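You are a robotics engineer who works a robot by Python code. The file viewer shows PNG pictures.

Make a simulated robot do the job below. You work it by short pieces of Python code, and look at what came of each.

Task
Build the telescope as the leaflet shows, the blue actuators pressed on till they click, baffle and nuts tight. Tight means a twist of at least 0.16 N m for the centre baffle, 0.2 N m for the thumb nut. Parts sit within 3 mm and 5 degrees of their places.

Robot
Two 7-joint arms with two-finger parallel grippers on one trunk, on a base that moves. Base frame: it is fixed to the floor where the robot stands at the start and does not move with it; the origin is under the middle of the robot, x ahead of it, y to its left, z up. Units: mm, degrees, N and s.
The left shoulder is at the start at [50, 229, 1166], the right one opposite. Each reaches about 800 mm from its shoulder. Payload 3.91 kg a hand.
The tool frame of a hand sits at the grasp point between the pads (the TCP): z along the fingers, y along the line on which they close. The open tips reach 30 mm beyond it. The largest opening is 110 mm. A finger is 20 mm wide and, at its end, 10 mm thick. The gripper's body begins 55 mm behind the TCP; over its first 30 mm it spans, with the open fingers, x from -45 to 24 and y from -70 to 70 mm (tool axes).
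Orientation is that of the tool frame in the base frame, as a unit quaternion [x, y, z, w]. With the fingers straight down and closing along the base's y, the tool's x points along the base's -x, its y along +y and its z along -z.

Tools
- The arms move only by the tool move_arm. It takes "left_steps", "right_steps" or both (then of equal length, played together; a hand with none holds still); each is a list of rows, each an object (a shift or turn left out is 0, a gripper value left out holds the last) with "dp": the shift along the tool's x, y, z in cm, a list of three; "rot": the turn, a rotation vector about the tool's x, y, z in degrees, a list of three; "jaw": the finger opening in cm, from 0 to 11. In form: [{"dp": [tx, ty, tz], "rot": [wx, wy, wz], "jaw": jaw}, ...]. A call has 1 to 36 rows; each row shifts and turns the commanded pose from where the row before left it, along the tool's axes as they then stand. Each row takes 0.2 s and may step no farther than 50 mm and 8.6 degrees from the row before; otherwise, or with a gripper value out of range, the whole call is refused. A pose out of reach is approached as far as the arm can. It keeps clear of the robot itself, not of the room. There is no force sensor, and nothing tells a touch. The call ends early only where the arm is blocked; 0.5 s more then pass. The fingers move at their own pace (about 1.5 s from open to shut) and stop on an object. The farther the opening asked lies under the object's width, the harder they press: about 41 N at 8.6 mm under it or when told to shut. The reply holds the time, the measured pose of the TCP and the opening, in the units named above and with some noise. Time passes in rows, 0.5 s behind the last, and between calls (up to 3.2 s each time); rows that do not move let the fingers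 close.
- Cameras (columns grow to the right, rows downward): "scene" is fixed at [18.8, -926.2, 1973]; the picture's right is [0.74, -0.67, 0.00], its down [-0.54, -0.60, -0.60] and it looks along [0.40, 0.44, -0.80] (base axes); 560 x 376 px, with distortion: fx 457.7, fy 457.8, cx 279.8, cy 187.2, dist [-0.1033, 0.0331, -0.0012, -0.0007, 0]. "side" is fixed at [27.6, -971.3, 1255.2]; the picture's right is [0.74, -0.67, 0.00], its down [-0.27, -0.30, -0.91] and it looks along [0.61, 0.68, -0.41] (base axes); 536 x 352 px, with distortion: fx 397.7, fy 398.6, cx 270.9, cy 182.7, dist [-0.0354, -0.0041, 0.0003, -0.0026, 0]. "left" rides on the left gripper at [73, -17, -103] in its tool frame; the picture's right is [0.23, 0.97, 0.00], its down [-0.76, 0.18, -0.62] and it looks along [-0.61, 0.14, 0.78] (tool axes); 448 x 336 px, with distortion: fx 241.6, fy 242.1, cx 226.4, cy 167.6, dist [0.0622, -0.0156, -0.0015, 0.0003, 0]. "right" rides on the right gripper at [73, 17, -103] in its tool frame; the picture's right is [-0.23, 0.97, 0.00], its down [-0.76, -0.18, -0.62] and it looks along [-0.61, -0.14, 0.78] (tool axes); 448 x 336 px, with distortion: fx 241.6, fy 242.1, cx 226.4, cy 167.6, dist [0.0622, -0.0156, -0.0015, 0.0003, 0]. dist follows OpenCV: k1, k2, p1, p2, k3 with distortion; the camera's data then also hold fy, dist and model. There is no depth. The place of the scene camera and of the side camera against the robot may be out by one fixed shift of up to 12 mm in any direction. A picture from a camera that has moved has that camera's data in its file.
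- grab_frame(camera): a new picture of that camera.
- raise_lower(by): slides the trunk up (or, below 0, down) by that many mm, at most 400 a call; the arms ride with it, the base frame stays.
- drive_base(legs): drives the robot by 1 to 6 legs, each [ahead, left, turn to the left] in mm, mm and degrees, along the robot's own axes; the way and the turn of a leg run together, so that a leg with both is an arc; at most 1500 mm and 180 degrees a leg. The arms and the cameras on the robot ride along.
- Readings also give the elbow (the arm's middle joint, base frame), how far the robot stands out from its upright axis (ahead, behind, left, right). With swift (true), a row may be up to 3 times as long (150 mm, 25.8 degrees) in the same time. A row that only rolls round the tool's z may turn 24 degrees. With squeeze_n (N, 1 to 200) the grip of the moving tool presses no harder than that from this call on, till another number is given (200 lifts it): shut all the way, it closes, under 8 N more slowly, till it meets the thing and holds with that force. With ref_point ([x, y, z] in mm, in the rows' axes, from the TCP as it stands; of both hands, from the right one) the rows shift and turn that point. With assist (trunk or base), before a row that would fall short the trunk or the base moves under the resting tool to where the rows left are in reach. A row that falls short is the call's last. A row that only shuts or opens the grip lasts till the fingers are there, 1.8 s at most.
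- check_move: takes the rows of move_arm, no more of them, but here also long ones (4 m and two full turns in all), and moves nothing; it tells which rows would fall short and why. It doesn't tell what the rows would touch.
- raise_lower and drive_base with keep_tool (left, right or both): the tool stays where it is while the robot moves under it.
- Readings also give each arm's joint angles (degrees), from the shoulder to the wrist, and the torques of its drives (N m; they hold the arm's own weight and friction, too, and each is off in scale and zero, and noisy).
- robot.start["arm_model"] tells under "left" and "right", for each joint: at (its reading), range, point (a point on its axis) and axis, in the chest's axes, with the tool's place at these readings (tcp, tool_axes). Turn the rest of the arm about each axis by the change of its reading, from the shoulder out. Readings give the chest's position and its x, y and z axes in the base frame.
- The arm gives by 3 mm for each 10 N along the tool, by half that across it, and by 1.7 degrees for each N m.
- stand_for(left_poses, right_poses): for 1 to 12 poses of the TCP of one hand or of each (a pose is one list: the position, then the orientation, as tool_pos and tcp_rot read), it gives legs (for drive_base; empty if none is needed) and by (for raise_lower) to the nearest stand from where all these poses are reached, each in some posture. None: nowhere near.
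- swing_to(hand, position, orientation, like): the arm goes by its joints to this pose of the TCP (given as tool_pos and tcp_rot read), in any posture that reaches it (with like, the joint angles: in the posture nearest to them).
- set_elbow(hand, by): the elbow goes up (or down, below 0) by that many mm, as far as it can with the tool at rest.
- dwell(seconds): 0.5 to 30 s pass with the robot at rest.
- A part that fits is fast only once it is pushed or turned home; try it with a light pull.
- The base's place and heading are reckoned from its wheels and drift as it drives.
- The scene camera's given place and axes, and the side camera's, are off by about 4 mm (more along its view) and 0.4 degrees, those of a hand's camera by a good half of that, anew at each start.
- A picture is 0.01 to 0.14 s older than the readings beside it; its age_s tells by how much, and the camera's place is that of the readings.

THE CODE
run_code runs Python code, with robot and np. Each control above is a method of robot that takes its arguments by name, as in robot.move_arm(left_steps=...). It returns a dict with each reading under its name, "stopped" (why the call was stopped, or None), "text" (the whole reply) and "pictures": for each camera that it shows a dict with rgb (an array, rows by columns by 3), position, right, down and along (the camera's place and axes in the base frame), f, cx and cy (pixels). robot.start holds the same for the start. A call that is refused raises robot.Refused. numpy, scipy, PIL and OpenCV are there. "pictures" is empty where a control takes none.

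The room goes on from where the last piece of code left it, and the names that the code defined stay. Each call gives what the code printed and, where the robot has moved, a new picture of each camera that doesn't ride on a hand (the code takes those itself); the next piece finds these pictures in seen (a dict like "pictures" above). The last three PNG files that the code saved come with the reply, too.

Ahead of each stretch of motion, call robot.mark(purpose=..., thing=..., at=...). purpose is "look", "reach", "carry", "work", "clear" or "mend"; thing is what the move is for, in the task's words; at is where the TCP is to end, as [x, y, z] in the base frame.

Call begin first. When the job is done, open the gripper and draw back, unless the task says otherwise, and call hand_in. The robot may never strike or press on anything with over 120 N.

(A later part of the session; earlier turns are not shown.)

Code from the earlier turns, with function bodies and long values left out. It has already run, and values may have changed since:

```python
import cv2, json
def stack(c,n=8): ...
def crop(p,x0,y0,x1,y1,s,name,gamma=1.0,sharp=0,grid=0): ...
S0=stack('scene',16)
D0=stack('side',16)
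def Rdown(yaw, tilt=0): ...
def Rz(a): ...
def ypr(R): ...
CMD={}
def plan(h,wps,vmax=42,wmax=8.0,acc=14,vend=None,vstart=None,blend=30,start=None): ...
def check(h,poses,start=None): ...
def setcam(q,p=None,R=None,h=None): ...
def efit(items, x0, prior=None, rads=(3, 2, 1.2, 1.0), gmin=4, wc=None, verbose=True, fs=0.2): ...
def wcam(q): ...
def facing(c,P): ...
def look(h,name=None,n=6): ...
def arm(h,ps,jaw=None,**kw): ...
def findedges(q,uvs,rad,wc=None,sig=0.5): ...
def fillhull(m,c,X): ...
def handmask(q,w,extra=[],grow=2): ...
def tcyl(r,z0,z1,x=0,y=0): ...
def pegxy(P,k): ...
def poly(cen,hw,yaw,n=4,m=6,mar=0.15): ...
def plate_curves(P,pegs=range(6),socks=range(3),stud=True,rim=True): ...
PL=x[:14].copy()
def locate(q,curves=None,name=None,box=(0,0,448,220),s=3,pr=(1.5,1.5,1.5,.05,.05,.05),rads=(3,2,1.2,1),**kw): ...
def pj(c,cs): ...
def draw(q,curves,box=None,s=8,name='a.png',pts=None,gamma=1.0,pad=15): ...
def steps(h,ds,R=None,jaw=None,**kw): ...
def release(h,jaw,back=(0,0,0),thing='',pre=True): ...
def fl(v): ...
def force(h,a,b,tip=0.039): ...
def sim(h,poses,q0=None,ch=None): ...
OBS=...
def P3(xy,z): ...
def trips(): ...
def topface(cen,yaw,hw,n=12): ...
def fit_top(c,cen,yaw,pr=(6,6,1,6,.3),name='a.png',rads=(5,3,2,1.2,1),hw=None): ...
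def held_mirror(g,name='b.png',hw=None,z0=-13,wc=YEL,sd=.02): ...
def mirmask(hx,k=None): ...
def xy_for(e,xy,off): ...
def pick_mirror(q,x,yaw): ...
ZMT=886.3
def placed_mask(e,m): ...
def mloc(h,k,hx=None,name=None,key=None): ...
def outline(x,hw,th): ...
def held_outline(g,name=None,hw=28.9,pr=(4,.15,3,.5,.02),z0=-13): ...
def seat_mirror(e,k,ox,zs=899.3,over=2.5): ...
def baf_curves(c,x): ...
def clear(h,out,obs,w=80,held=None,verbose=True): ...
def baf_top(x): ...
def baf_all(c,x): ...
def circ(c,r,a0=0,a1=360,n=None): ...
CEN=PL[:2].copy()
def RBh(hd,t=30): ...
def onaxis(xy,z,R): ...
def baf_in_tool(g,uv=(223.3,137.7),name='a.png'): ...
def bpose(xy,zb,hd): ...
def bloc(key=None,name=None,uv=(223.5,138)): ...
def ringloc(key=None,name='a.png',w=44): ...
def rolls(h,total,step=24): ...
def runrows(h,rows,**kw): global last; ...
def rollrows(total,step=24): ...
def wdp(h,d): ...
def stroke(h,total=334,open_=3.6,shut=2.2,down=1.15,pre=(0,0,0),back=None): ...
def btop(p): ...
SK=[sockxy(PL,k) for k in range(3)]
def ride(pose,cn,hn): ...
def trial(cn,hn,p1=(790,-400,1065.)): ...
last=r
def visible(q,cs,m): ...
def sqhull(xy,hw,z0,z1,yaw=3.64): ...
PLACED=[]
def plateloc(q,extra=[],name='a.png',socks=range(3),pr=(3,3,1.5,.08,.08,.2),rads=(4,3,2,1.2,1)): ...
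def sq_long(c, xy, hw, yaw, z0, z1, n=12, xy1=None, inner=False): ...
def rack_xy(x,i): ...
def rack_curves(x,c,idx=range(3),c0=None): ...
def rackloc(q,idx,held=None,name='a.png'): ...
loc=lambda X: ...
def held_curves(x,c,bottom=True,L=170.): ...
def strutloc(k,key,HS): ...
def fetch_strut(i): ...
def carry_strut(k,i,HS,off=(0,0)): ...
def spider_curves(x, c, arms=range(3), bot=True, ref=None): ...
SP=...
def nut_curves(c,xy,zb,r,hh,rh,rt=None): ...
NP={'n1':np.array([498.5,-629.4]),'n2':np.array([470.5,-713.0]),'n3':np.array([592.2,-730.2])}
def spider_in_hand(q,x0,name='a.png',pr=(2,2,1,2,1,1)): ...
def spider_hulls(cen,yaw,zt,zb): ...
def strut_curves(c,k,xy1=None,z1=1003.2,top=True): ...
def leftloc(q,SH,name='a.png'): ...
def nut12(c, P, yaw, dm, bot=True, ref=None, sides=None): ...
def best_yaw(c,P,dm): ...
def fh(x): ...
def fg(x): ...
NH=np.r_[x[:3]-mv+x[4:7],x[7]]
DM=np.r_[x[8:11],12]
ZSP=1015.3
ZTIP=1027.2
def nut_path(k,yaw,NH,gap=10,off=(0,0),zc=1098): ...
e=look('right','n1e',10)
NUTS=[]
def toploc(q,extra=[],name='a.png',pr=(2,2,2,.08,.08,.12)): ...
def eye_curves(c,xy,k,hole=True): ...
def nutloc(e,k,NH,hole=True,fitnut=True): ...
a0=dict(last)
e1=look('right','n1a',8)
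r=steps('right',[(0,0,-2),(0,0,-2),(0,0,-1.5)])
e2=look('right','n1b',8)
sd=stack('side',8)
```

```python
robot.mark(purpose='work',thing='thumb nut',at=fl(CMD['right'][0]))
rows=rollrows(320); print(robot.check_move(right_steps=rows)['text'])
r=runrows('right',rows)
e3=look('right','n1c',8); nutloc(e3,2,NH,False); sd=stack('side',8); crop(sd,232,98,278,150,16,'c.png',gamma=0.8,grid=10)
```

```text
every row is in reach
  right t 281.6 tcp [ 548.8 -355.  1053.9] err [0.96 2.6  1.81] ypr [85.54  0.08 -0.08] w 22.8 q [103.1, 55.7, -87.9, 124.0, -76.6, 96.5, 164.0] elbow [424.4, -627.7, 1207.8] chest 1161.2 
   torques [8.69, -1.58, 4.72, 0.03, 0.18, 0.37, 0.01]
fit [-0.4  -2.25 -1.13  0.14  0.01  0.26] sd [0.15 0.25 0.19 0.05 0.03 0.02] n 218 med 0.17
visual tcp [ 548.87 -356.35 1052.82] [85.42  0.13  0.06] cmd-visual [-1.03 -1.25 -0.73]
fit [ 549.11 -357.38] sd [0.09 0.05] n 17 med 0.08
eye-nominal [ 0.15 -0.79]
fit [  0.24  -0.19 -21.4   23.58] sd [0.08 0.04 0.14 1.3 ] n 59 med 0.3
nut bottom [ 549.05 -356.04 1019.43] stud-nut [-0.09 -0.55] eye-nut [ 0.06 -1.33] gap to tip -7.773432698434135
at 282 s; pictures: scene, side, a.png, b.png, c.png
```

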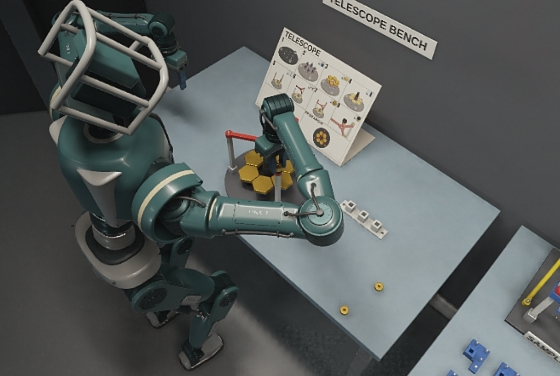

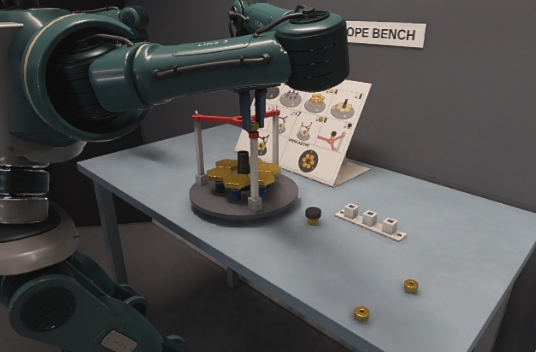

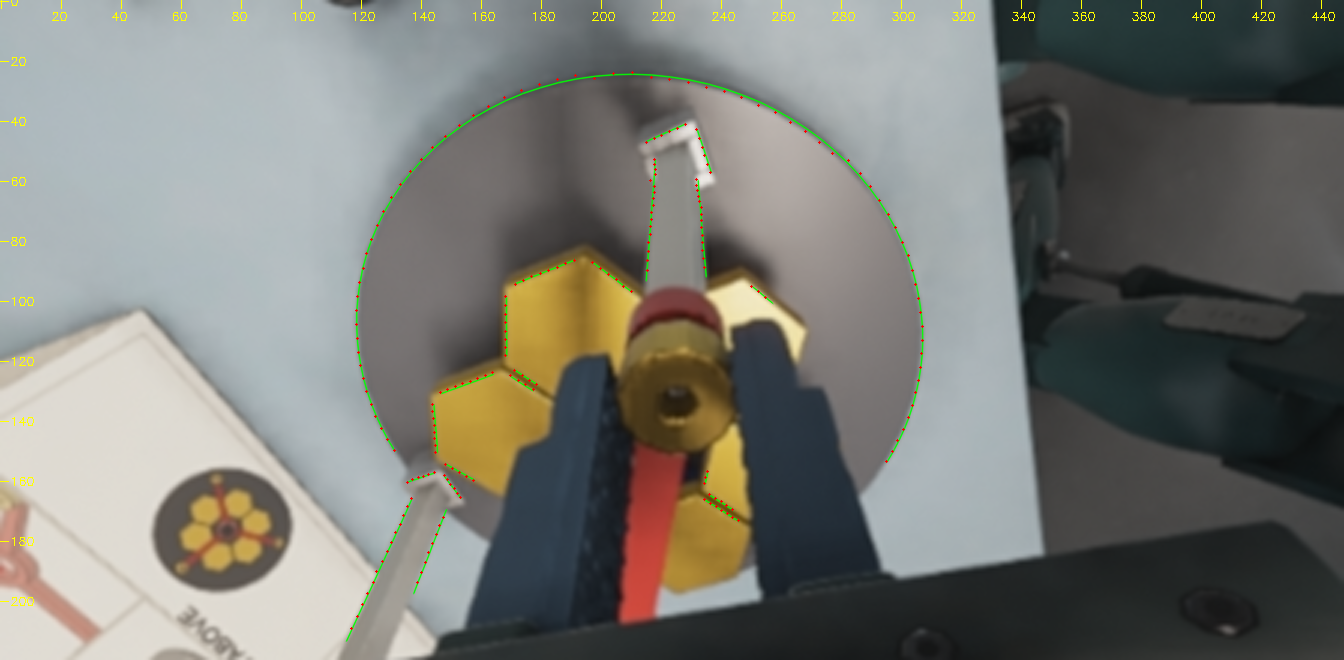

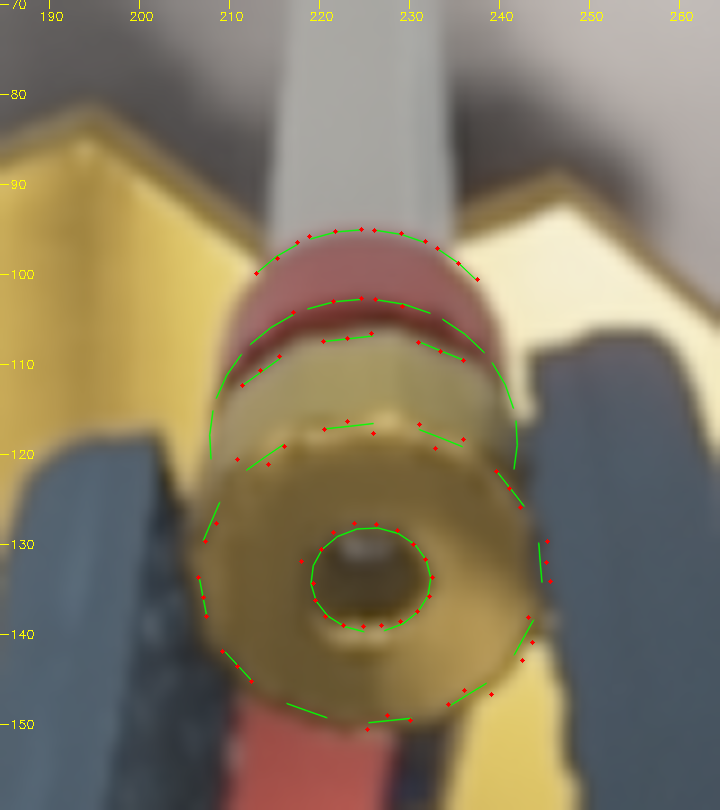

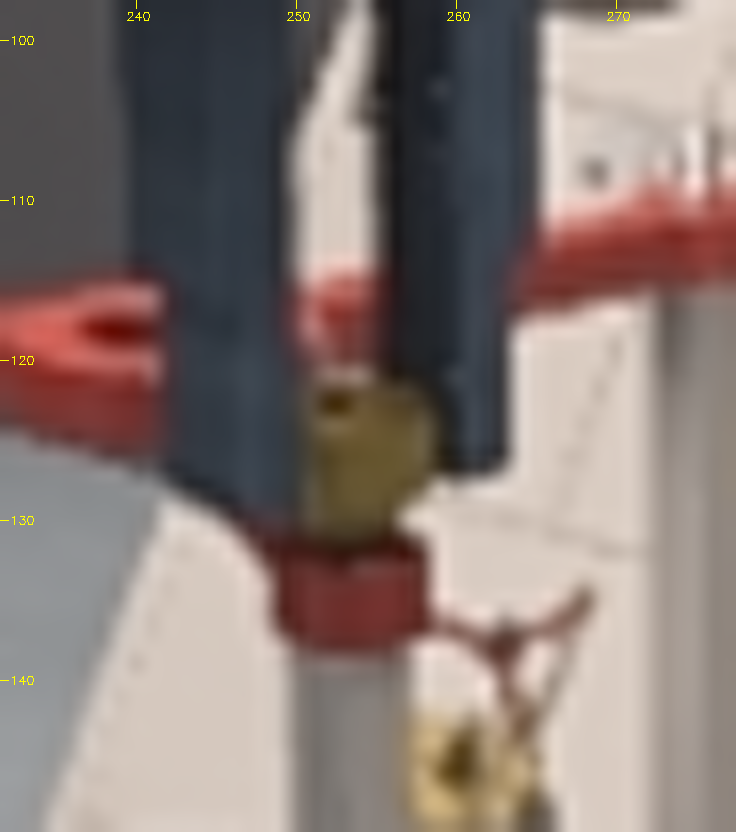

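```python
def nuttop(key,k,NH):
    q=look('right',key,6); toploc(q,[tcyl(13,15,36)],name=None)
    c=dict(q['cam']); c['mask']=None; best=None
    for y0 in range(0,30,6):
        P0=np.r_[SK[k],NTZ]
        x,E=efit([(c,lambda x:pj(c,nut12(c,x[:3],x[3],DM,False)))],np.r_[P0,y0],[.5,.5,2,4],rads=(3,2,1),gmin=2,verbose=False)
        uv=pj(c,nut12(c,x[:3],x[3],DM,False)); U,N,S=findedges(c,uv,1); r_=np.abs(((np.vstack(uv)-U)*N).sum(1)); r_=np.where(S>2,np.minimum(r_,.7),.7).mean()
        if best is None or r_<best[0]: best=(r_,x,E)
    x=best[1]; print('nut top',x,'res',round(best[0],2),'tips above spider',round(q['vp'][2]-30-ZSP,1)); draw(c,nut12(c,x[:3],x[3],DM,False),(185,80,265,165),9,'b.png',best[2][0],gamma=0.7)
    q['nt']=x; return q
NTZ=1030.3
r=stroke('right',total=328,open_=3.3,shut=1.6,down=0.3); q=nuttop('n1d',2,NH)
NTZ=1029.2
r=stroke('right',total=328,open_=3.3,shut=1.6,down=1.0); q=nuttop('n1f',2,NH)
sd=stack('side',8); crop(sd,232,98,278,150,16,'c.png',gamma=0.8,grid=10)
```

```text
right t 289.1 tcp [ 548.7 -355.6 1051.5] err [ 0.86  2.   -0.29] ypr [86.03  0.08  0.08] w 22.8 q [102.5, 56.0, -88.5, 124.3, -77.3, 95.7, 163.3] elbow [421.7, -625.5, 1206.7] chest 1163.5 
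   torques [9.22, -1.07, 6.55, -0.53, 0.31, -0.07, 0.02]
fit [-0.58 -1.24 -0.28  0.11 -0.05  0.15] sd [0.16 0.27 0.19 0.05 0.03 0.02] n 217 med 0.16
visual tcp [ 548.85 -356.79 1050.45] [85.85  0.19  0.11] cmd-visual [-1.01 -0.81  1.34]
nut top [ 548.6  -356.25 1033.04   22.58] res 0.36 tips above spider 5.1
  right t 296.6 tcp [ 548.2 -355.7 1051.5] err [0.36 1.9  0.71] ypr [85.7 -0.   0. ] w 22.6 q [103.7, 55.9, -88.9, 124.2, -76.7, 95.9, 163.6] elbow [421.7, -625.5, 1206.7] chest 1159.6 
   torques [8.88, -1.05, 5.0, 0.09, 0.05, 0.01, 0.03]
fit [ 0.37 -1.28 -0.77  0.15  0.02  0.25] sd [0.16 0.26 0.19 0.05 0.03 0.02] n 215 med 0.19
visual tcp [ 548.64 -357.   1050.58] [85.64  0.1   0.02] cmd-visual [-0.8  -0.6   0.21]
nut top [ 548.65 -356.14 1030.63   20.66] res 0.38 tips above spider 5.3
at 297 s; pictures: scene, side, b.png, c.png
```

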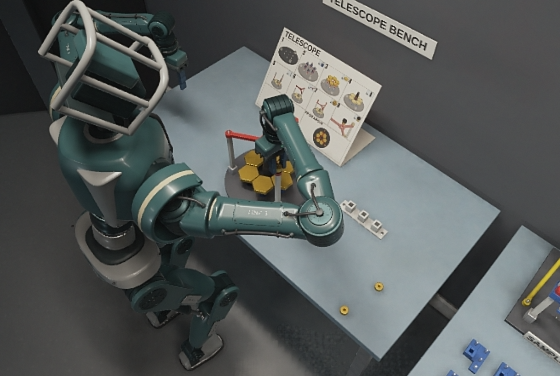

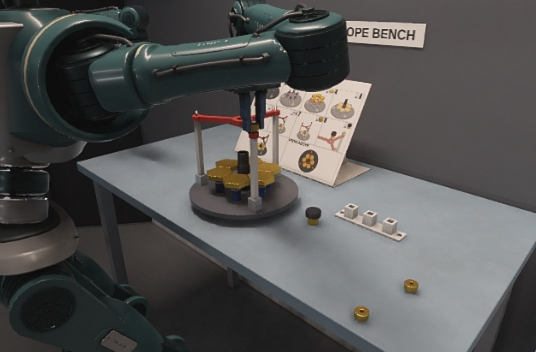

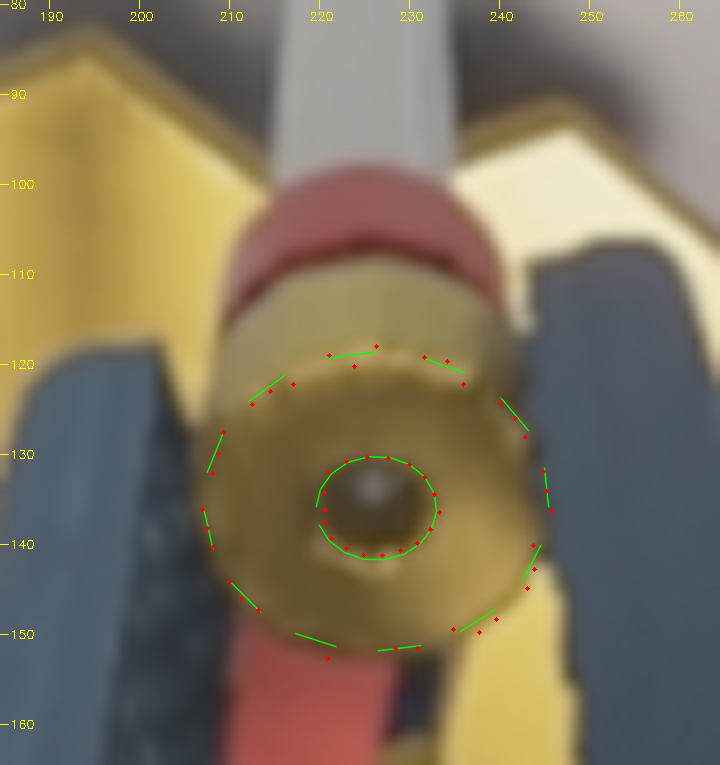

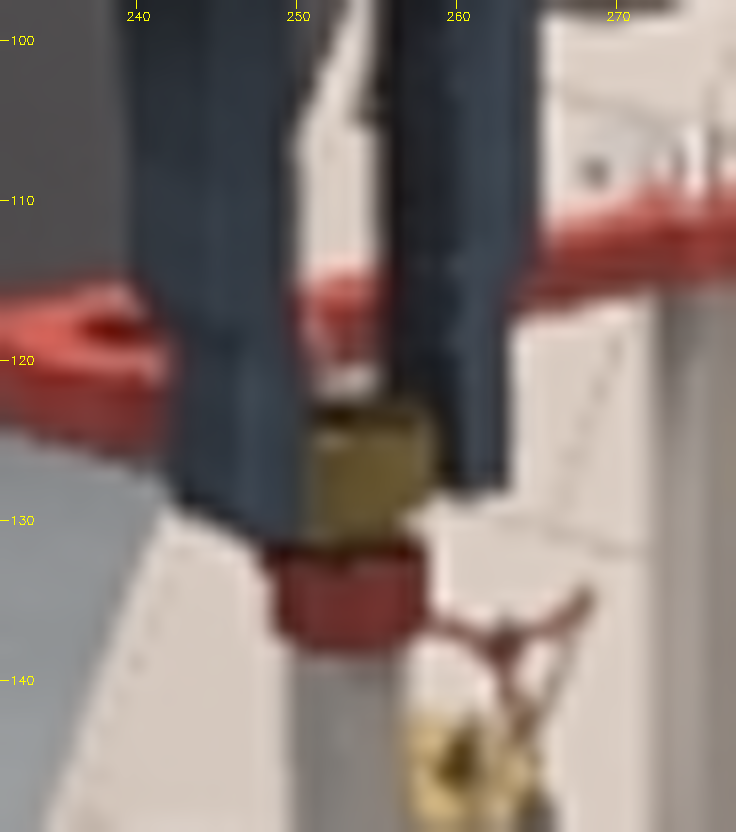

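```python
r=stroke('right',total=328,open_=3.3,shut=1.6,down=1.0); NTZ=1029; q=nuttop('n1h2',2,NH)
sd=stack('side',8); crop(sd,232,98,278,150,16,'c.png',gamma=0.8,grid=10)
```

```text
right t 304.2 tcp [ 548.7 -355.6 1049.4] err [ 0.86  2.   -0.39] ypr [85.79 -0.    0.  ] w 22.6 q [103.2, 55.8, -88.6, 124.2, -76.9, 95.9, 163.6] elbow [423.1, -626.1, 1204.0] chest 1159.3 
   torques [9.18, -1.28, 6.29, -0.29, 0.06, 0.08, 0.04]
fit [-0.02 -0.77  0.33  0.18  0.01  0.17] sd [0.16 0.26 0.18 0.05 0.03 0.02] n 219 med 0.19
visual tcp [ 548.79 -356.4  1049.2 ] [85.71  0.11  0.09] cmd-visual [-0.95 -1.2   0.6 ]
nut top [ 548.61 -356.09 1030.62   25.86] res 0.38 tips above spider 3.9
at 304 s; pictures: scene, side, b.png, c.png
```

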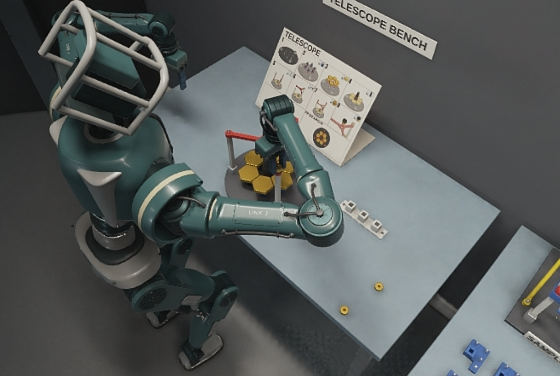

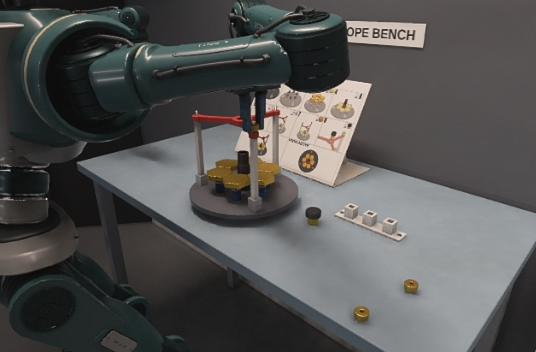

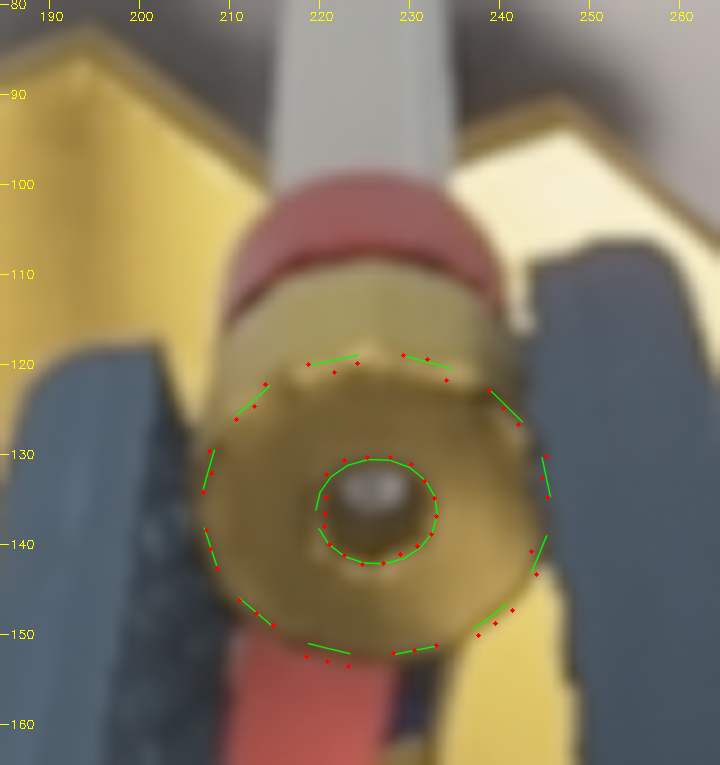

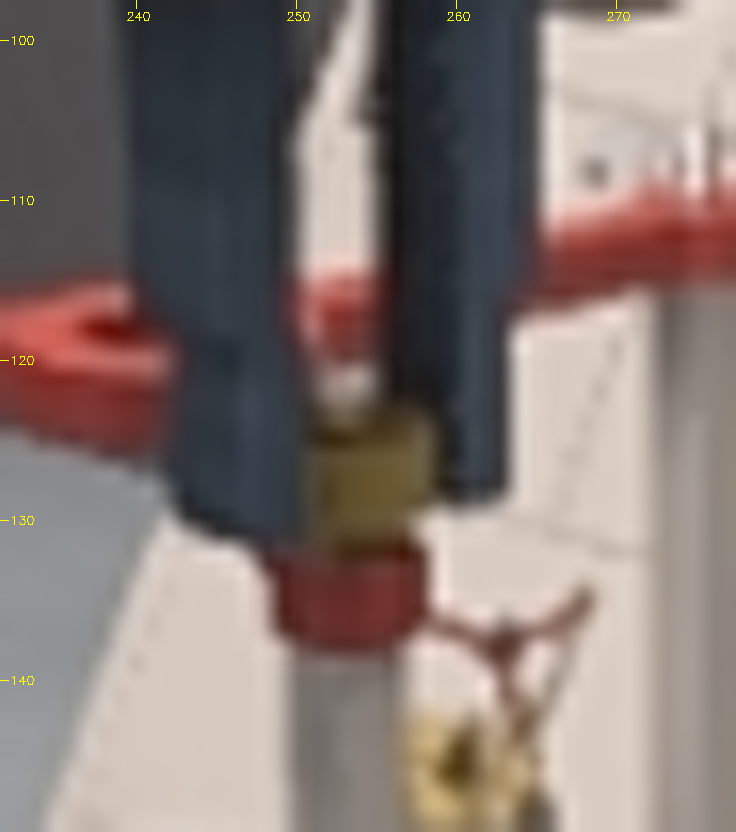

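```python
def tq(): return last['right_joint torques'][6]
def tighten(first=168,step=54,down=0.6,back=328,lim=0.30):
    r=stroke('right',total=first,open_=3.3,shut=0,down=down,back=back); done=first
    while tq()<lim and done<back-1 and not r['stopped']:
        s=min(step if tq()<0.12 else 24,back-done); r=runrows('right',rollrows(s)); done+=s
    print('turned',done,'torque',tq()); return done
done=tighten(); q=nuttop('n1i',2,NH)
sd=stack('side',8); crop(sd,232,98,278,150,16,'c.png',gamma=0.8,grid=10)
```

```text
right t 310.3 tcp [ 547.  -357.1 1049.2] err [-0.84  0.5   0.01] ypr [-113.51   -0.1     0.06] w 22.6 q [95.6, 55.7, -80.2, 124.5, -79.1, 99.9, 3.7] elbow [428.7, -629.6, 1184.6] chest 1160.0 
   torques [9.05, -0.19, 6.11, -0.31, -0.01, -0.02, 0.33]
turned 168 torque 0.33
fit [ 0.82  0.5  -0.12  0.   -0.01 -0.  ] sd [0.85 0.72 1.91 0.08 0.08 0.12] n 9 med 0.09
visual tcp [ 548.9  -356.3  1048.54] [-113.76   -0.12    0.04] cmd-visual [-1.06 -1.3   0.65]
nut top [ 548.2  -357.25 1028.21   11.68] res 0.27 tips above spider 3.2
at 310 s; pictures: scene, side, b.png, c.png
```

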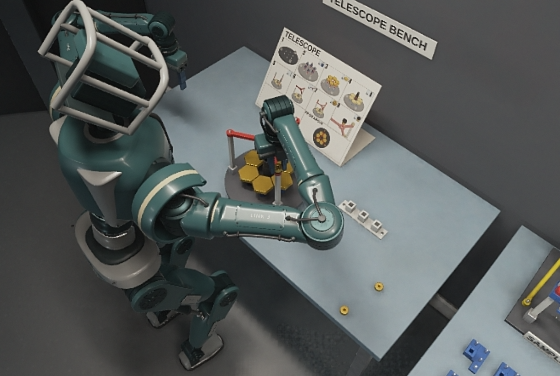

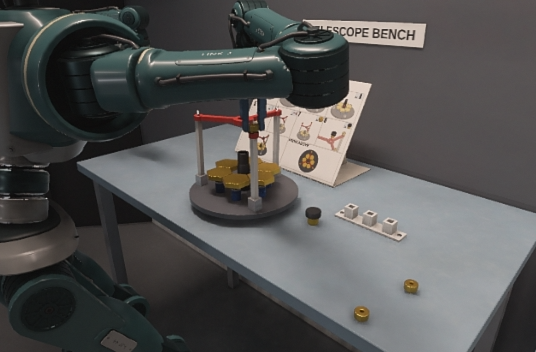

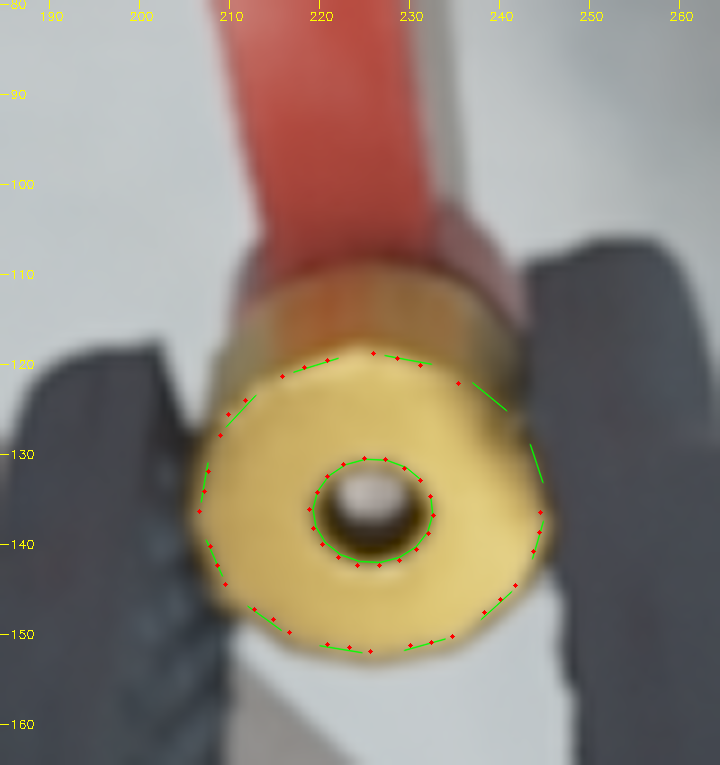

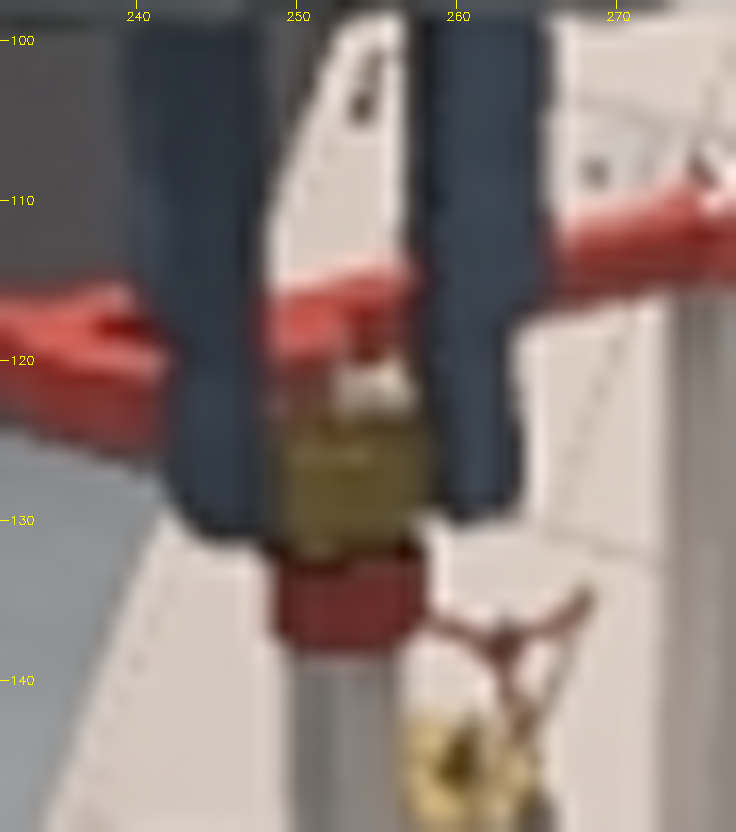

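```python
def fixedcam(name,n=10):
    q=stack(name,n); B=D0 if name=='side' else S0; o=dict(B); o['rgb']=q['rgb']; o.pop('_lin',None); o['mask']=None; return o
def lean(c,name='a.png',ks=range(3)):
    out={}; al=[]
    for k in ks:
        d=SK[k]-c['T'][:2]; d/=np.linalg.norm(d); v=np.array([d[1],-d[0]])
        f=lambda x:[u[6:] if k else u[9:] for u in sq_long(c,SK[k]+v*x[0],6+x[2],3.64,833.2,1003.2,n=30,xy1=SK[k]+v*x[1])]
        x,E=efit([(c,lambda x:pj(c,f(x)))],np.zeros(3),[3,5,.5],rads=(2,1.2,1),gmin=2,verbose=False); out[k]=x; al+=f(x)
        print(k,'dir',np.round(v,2),'foot, top offset',np.round(x,2))
    if name: draw(c,al,name=name)
    return out
cs_=fixedcam('side'); lean(cs_); cc_=fixedcam('scene'); lean(cc_,'b.png')
ql=look('left','lp',4); crop(ql,0,0,448,260,2,'c.png')
```

```text
0 dir [ 0.74 -0.68] foot, top offset [0.07 3.68 0.02]
1 dir [ 0.86 -0.52] foot, top offset [-0.56  4.16  0.05]
2 dir [ 0.78 -0.63] foot, top offset [ 0.29  1.4  -0.17]
0 dir [ 0.72 -0.7 ] foot, top offset [-3.68  5.51  1.05]
1 dir [ 0.84 -0.54] foot, top offset [0.13 4.42 0.11]
2 dir [ 0.75 -0.66] foot, top offset [ 0.97  2.01 -0.01]
at 310 s; pictures: a.png, b.png, c.png
```

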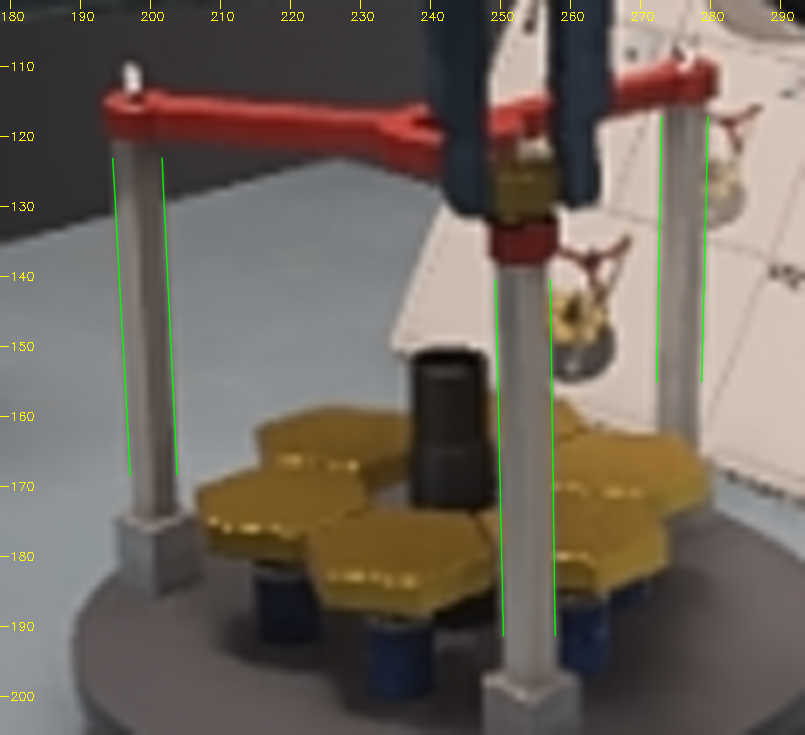

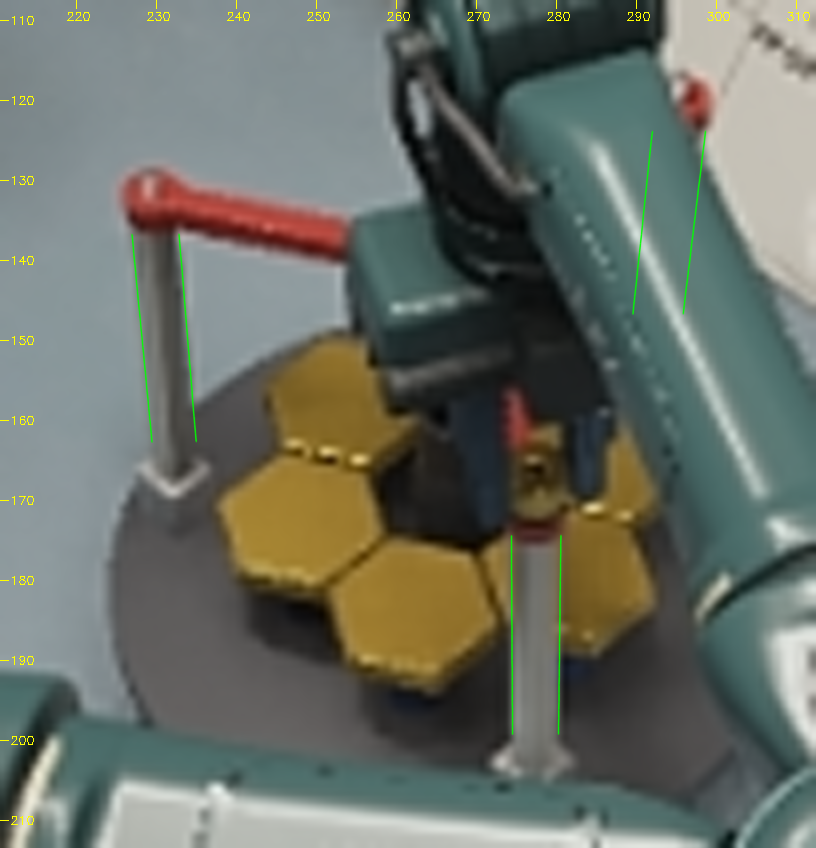

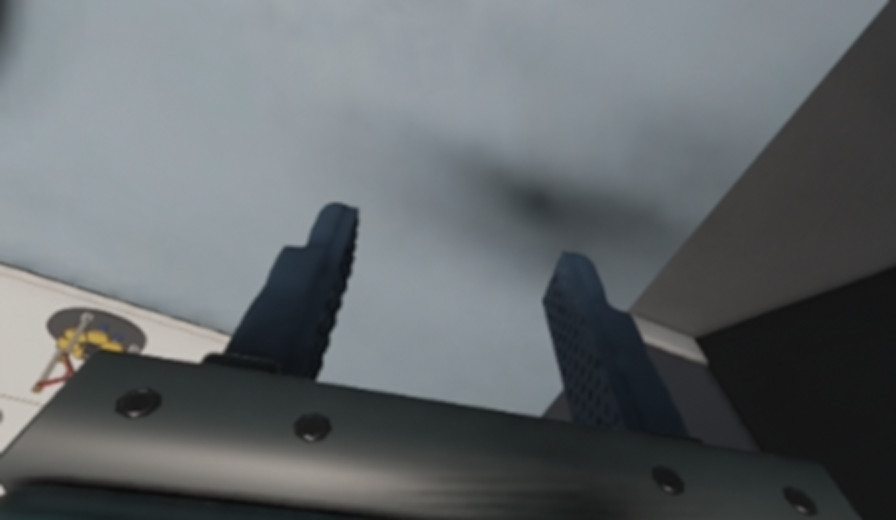

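```python
NUTS.append(2)
def to_nut(nm,yaw,off=(2.5,-1.8)):
    r=release('right',36,thing='thumb nut')
    p0,R0=CMD['right']; y0=ypr(R0)[0]; dy=(yaw-y0+180)%360-180; xy=NP[nm]+off; dv=xy-p0[:2]; L=np.linalg.norm(dv)
    robot.mark(purpose='reach',thing='thumb nut',at=fl(P3(xy,834)))
    far=max(0.45,1-230/L)
    ps=plan('right',[(P3(p0[:2],1092),R0,22),(P3(p0[:2]+dv*far,1085),Rdown(y0+dy*far),70),(P3(xy,915),Rdown(y0+dy),28),(P3(xy,860),Rdown(y0+dy))],vmax=44,acc=13)
    t=check('right',ps); o=sim('right',ps); print(t,len(ps)); res=clear('right',o,OBS,w=36); print(np.round([np.r_[p,q[6]] for q,_,p,R in o]).astype(int).tolist())
    assert t=='every row is in reach' and min(v[0] for v in res.values())>=-3
    r=arm('right',ps,{4:40})
    q=look('right',nm+'h',8); c=setcam(q,np.zeros(3),Rdown(0)); c['mask']=None
    P=Rz(y0+dy).T@(P3(NP[nm]+[1.5,1],811.8)-q['tm']); 
    x,E=efit([(c,lambda x:pj(c,[circ(x,11.2),circ(x,DM[1],0,340,18)]))],P,[5,5,.05],rads=(8,5,3,2),gmin=3,verbose=False)
    b=best_yaw(c,x,DM)
    x,E=efit([(c,lambda x:pj(c,nut12(c,x[:3],x[3],DM,ref=(b[2],b[1]))))],np.r_[b[2],b[1]],[2,2,1.,4],rads=(2,1.2,1),gmin=3); draw(c,nut12(c,x[:3],x[3],DM),pts=E[0],name='b.png',gamma=0.7)
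    print('expected',P,'tm',q['tm'],'cmd',CMD['right'][0]); q['nh']=x; return q
nr=to_nut('n3',288)
cs_=fixedcam('side'); lean(cs_,None); cc_=fixedcam('scene'); lean(cc_,'a.png')
```

```text
every row is in reach 15
{'struts': (11, 'fing', 0), 'leaflet': (326, 'fing', 0), 'baffle': (131, 'fing', 0), 'mirrors': (145, 'fing', 0), 'spider': (23, 'fing', 0)} joint margins [70. 62. 55. 20. 74.  7. 59.] end q [  74.   80.  -92.   74.  -88.   73. -113.] elbow [ 311. -685. 1139.]
[[548, -358, 1062, 4], [549, -363, 1087, 3], [553, -399, 1090, -8], [558, -442, 1088, -21], [564, -485, 1085, -35], [569, -527, 1073, -48], [574, -565, 1052, -61], [578, -599, 1024, -72], [582, -633, 997, -82], [587, -667, 969, -92], [591, -700, 941, -103], [594, -725, 915, -111], [595, -732, 888, -113], [595, -732, 870, -113], [595, -732, 860, -113]]
  right t 314.3 tcp [ 593.9 -729.   860.6] err [-0.8  3.   0.6] ypr [-72.18  -0.12  -0.23] w 40.5 q [68.7, 79.7, -86.0, 74.7, -89.2, 73.0, -112.8] elbow [310.7, -683.6, 1140.3] chest 1164.6 
fit [  1.15  -0.6  -47.8   21.73] sd [0.15 0.05 0.32 1.24] n 63 med 0.12
expected [  0.06  -0.68 -47.69] tm [ 594.32 -728.93  859.49] cmd [ 594.7 -732.   860. ]
0 dir [ 0.74 -0.68] foot, top offset [-0.9  -3.03 -0.07]
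1 dir [ 0.86 -0.52] foot, top offset [-0.26  1.73  0.04]
2 dir [ 0.78 -0.63] foot, top offset [ 0.44  1.37 -0.25]
0 dir [ 0.72 -0.7 ] foot, top offset [-0.53  0.95 -0.13]
1 dir [ 0.84 -0.54] foot, top offset [ 0.36  1.52 -0.02]
2 dir [ 0.75 -0.66] foot, top offset [ 1.13  1.76 -0.  ]
at 314 s; pictures: scene, side, b.png, a.png
```

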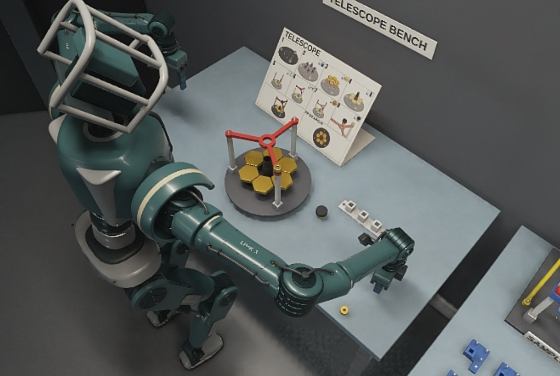

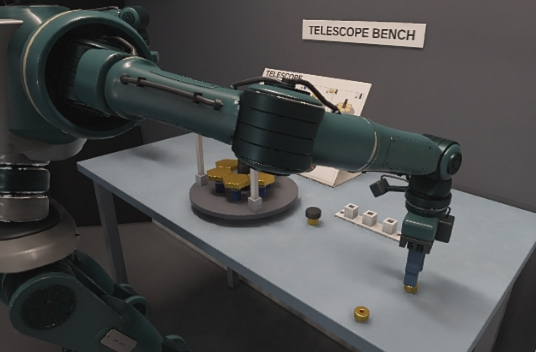

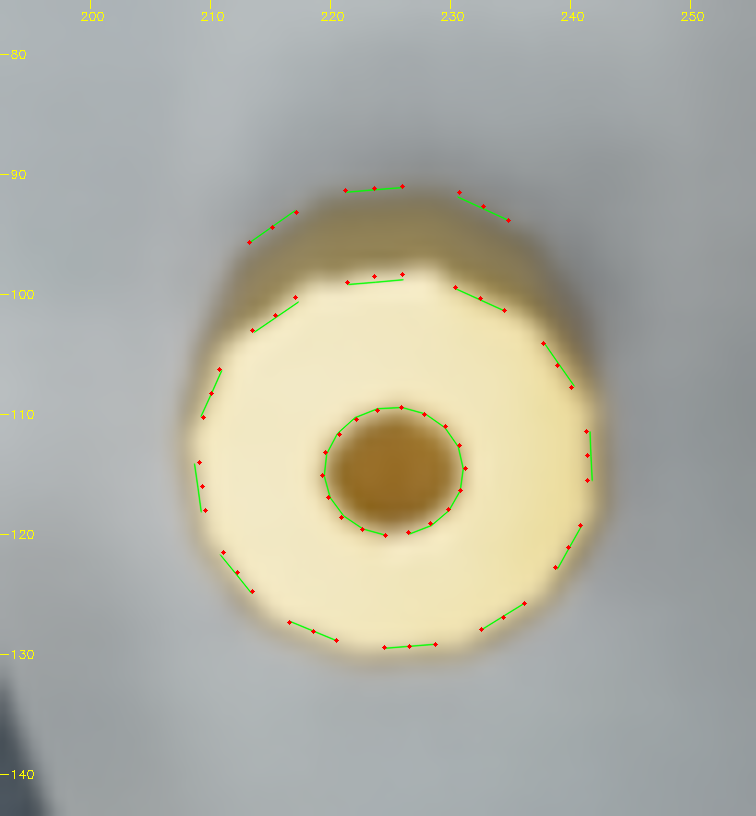

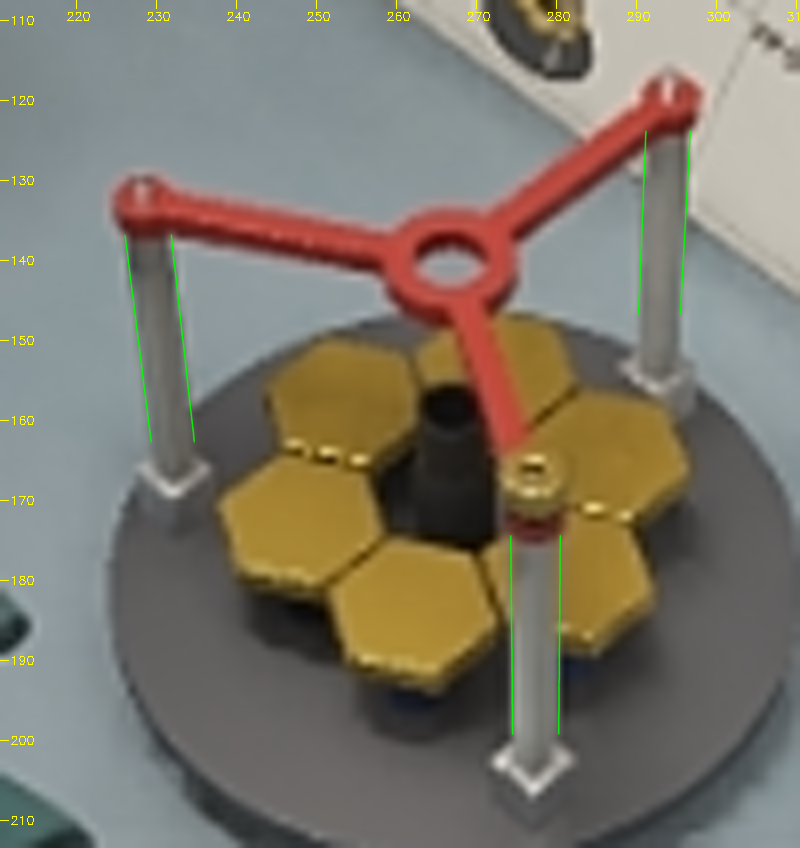

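```python
def grab_nut(q,key):
    x=q['nh']; p0,R0=CMD['right']; y=ypr(R0)[0]; tr=p0+Rz(y)@np.r_[x[:2],x[2]+20.6]
    robot.mark(purpose='reach',thing='thumb nut',at=fl(tr))
    ps=plan('right',[(P3(tr[:2],p0[2]-10),R0,8),(tr,R0)],vmax=14,acc=8); ps+=[ps[-1]]*2
    r=arm('right',ps,{len(ps)-1:0})
    g=look('right',key,8); c=setcam(g,np.zeros(3),Rdown(0)); c['mask']=None; P0=np.array([0,-0.3,-21.2]); b=best_yaw(c,P0,DM)
    x,E=efit([(c,lambda x:pj(c,nut12(c,x[:3],x[3],DM,ref=(b[2],b[1]))))],np.r_[b[2],b[1]],[1,1,.4,4],rads=(2,1.2,1),gmin=3); draw(c,nut12(c,x[:3],x[3],DM),pts=E[0],name='c.png',gamma=0.7)
    return x
NH=grab_nut(nr,'n3g'); assert 21.5<last['right_grip_width']<24
pr_=nut_path(0,36,NH,off=(-0.6,-0.9),zc=1092); t=check('right',pr_); print(t); o=sim('right',pr_); clear('right',o,OBS,w=24,held=((-12,-12,20),(12,12,34))); print(np.round([np.r_[p,q[6]] for q,_,p,R in o]).astype(int).tolist())
assert t=='every row is in reach'
robot.mark(purpose='carry',thing='thumb nut',at=fl(pr_[-1][0]-[0,0,17]))
r=arm('right',pr_); e=look('right','n3e',10); nutloc(e,0,NH)
```

```text
right t 316.1 tcp [ 594.8 -731.8  832.6] err [ 0.31  1.47 -0.2 ] ypr [-72.27  -0.09  -0.07] w 22.4 q [65.7, 77.5, -86.9, 71.5, -88.3, 69.1, -114.1] elbow [318.0, -679.0, 1131.0] chest 1164.6 
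fit [ -1.8   -0.49 -20.41  20.45] sd [0.12 0.04 0.23 1.19] n 63 med 0.17
every row is in reach
{'struts': (2, 'held', 20), 'leaflet': (190, 'fing', 20), 'baffle': (127, 'fing', 20), 'mirrors': (148, 'held', 20), 'spider': (21, 'held', 20)} joint margins [75. 43. 61. 50. 72.  4. 11.] end q [  93.   21.  -76.   76.  -91.  105. -160.] elbow [ 535. -474. 1183.]
[[594, -733, 845, -114], [594, -733, 868, -114], [595, -730, 903, -112], [597, -722, 935, -117], [601, -708, 973, -122], [604, -694, 1011, -127], [609, -675, 1047, -132], [616, -645, 1075, -134], [623, -617, 1087, -137], [633, -580, 1092, -138], [642, -540, 1092, -138], [652, -500, 1092, -139], [662, -459, 1092, -140], [672, -419, 1092, -142], [682, -379, 1092, -145], [692, -339, 1092, -149], [702, -300, 1092, -153], [710, -269, 1092, -157], [714, -252, 1091, -161], [715, -246, 1078, -161], [715, -246, 1070, -160]]
  right t 320.7 tcp [ 716.9 -244.8 1069.7] err [1.58 0.92 0.09] ypr [35.89 -0.11  0.4 ] w 22.4 q [97.2, 21.0, -83.0, 75.0, -85.5, 101.0, -160.7] elbow [534.1, -474.7, 1199.2] chest 1161.1 
fit [-0.27 -0.92 -0.47  0.02  0.01 -0.01] sd [0.63 0.44 0.97 0.07 0.08 0.09] n 28 med 0.09
visual tcp [ 717.08 -244.87 1068.47] [35.73 -0.16  0.41] cmd-visual [-1.76 -0.85  1.14]
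fit [ 714.88 -246.92] sd [0.12 0.06] n 14 med 0.15
eye-nominal [ 0.12 -0.65]
fit [ -1.9   -0.33 -20.44  21.24] sd [0.08 0.04 0.14 1.47] n 55 med 0.27
nut bottom [ 715.52 -246.12 1036.03] stud-nut [-0.76 -0.16] eye-nut [-0.64 -0.8 ] gap to tip 8.829385551913674
at 321 s; pictures: scene, side, c.png, a.png, b.png
```

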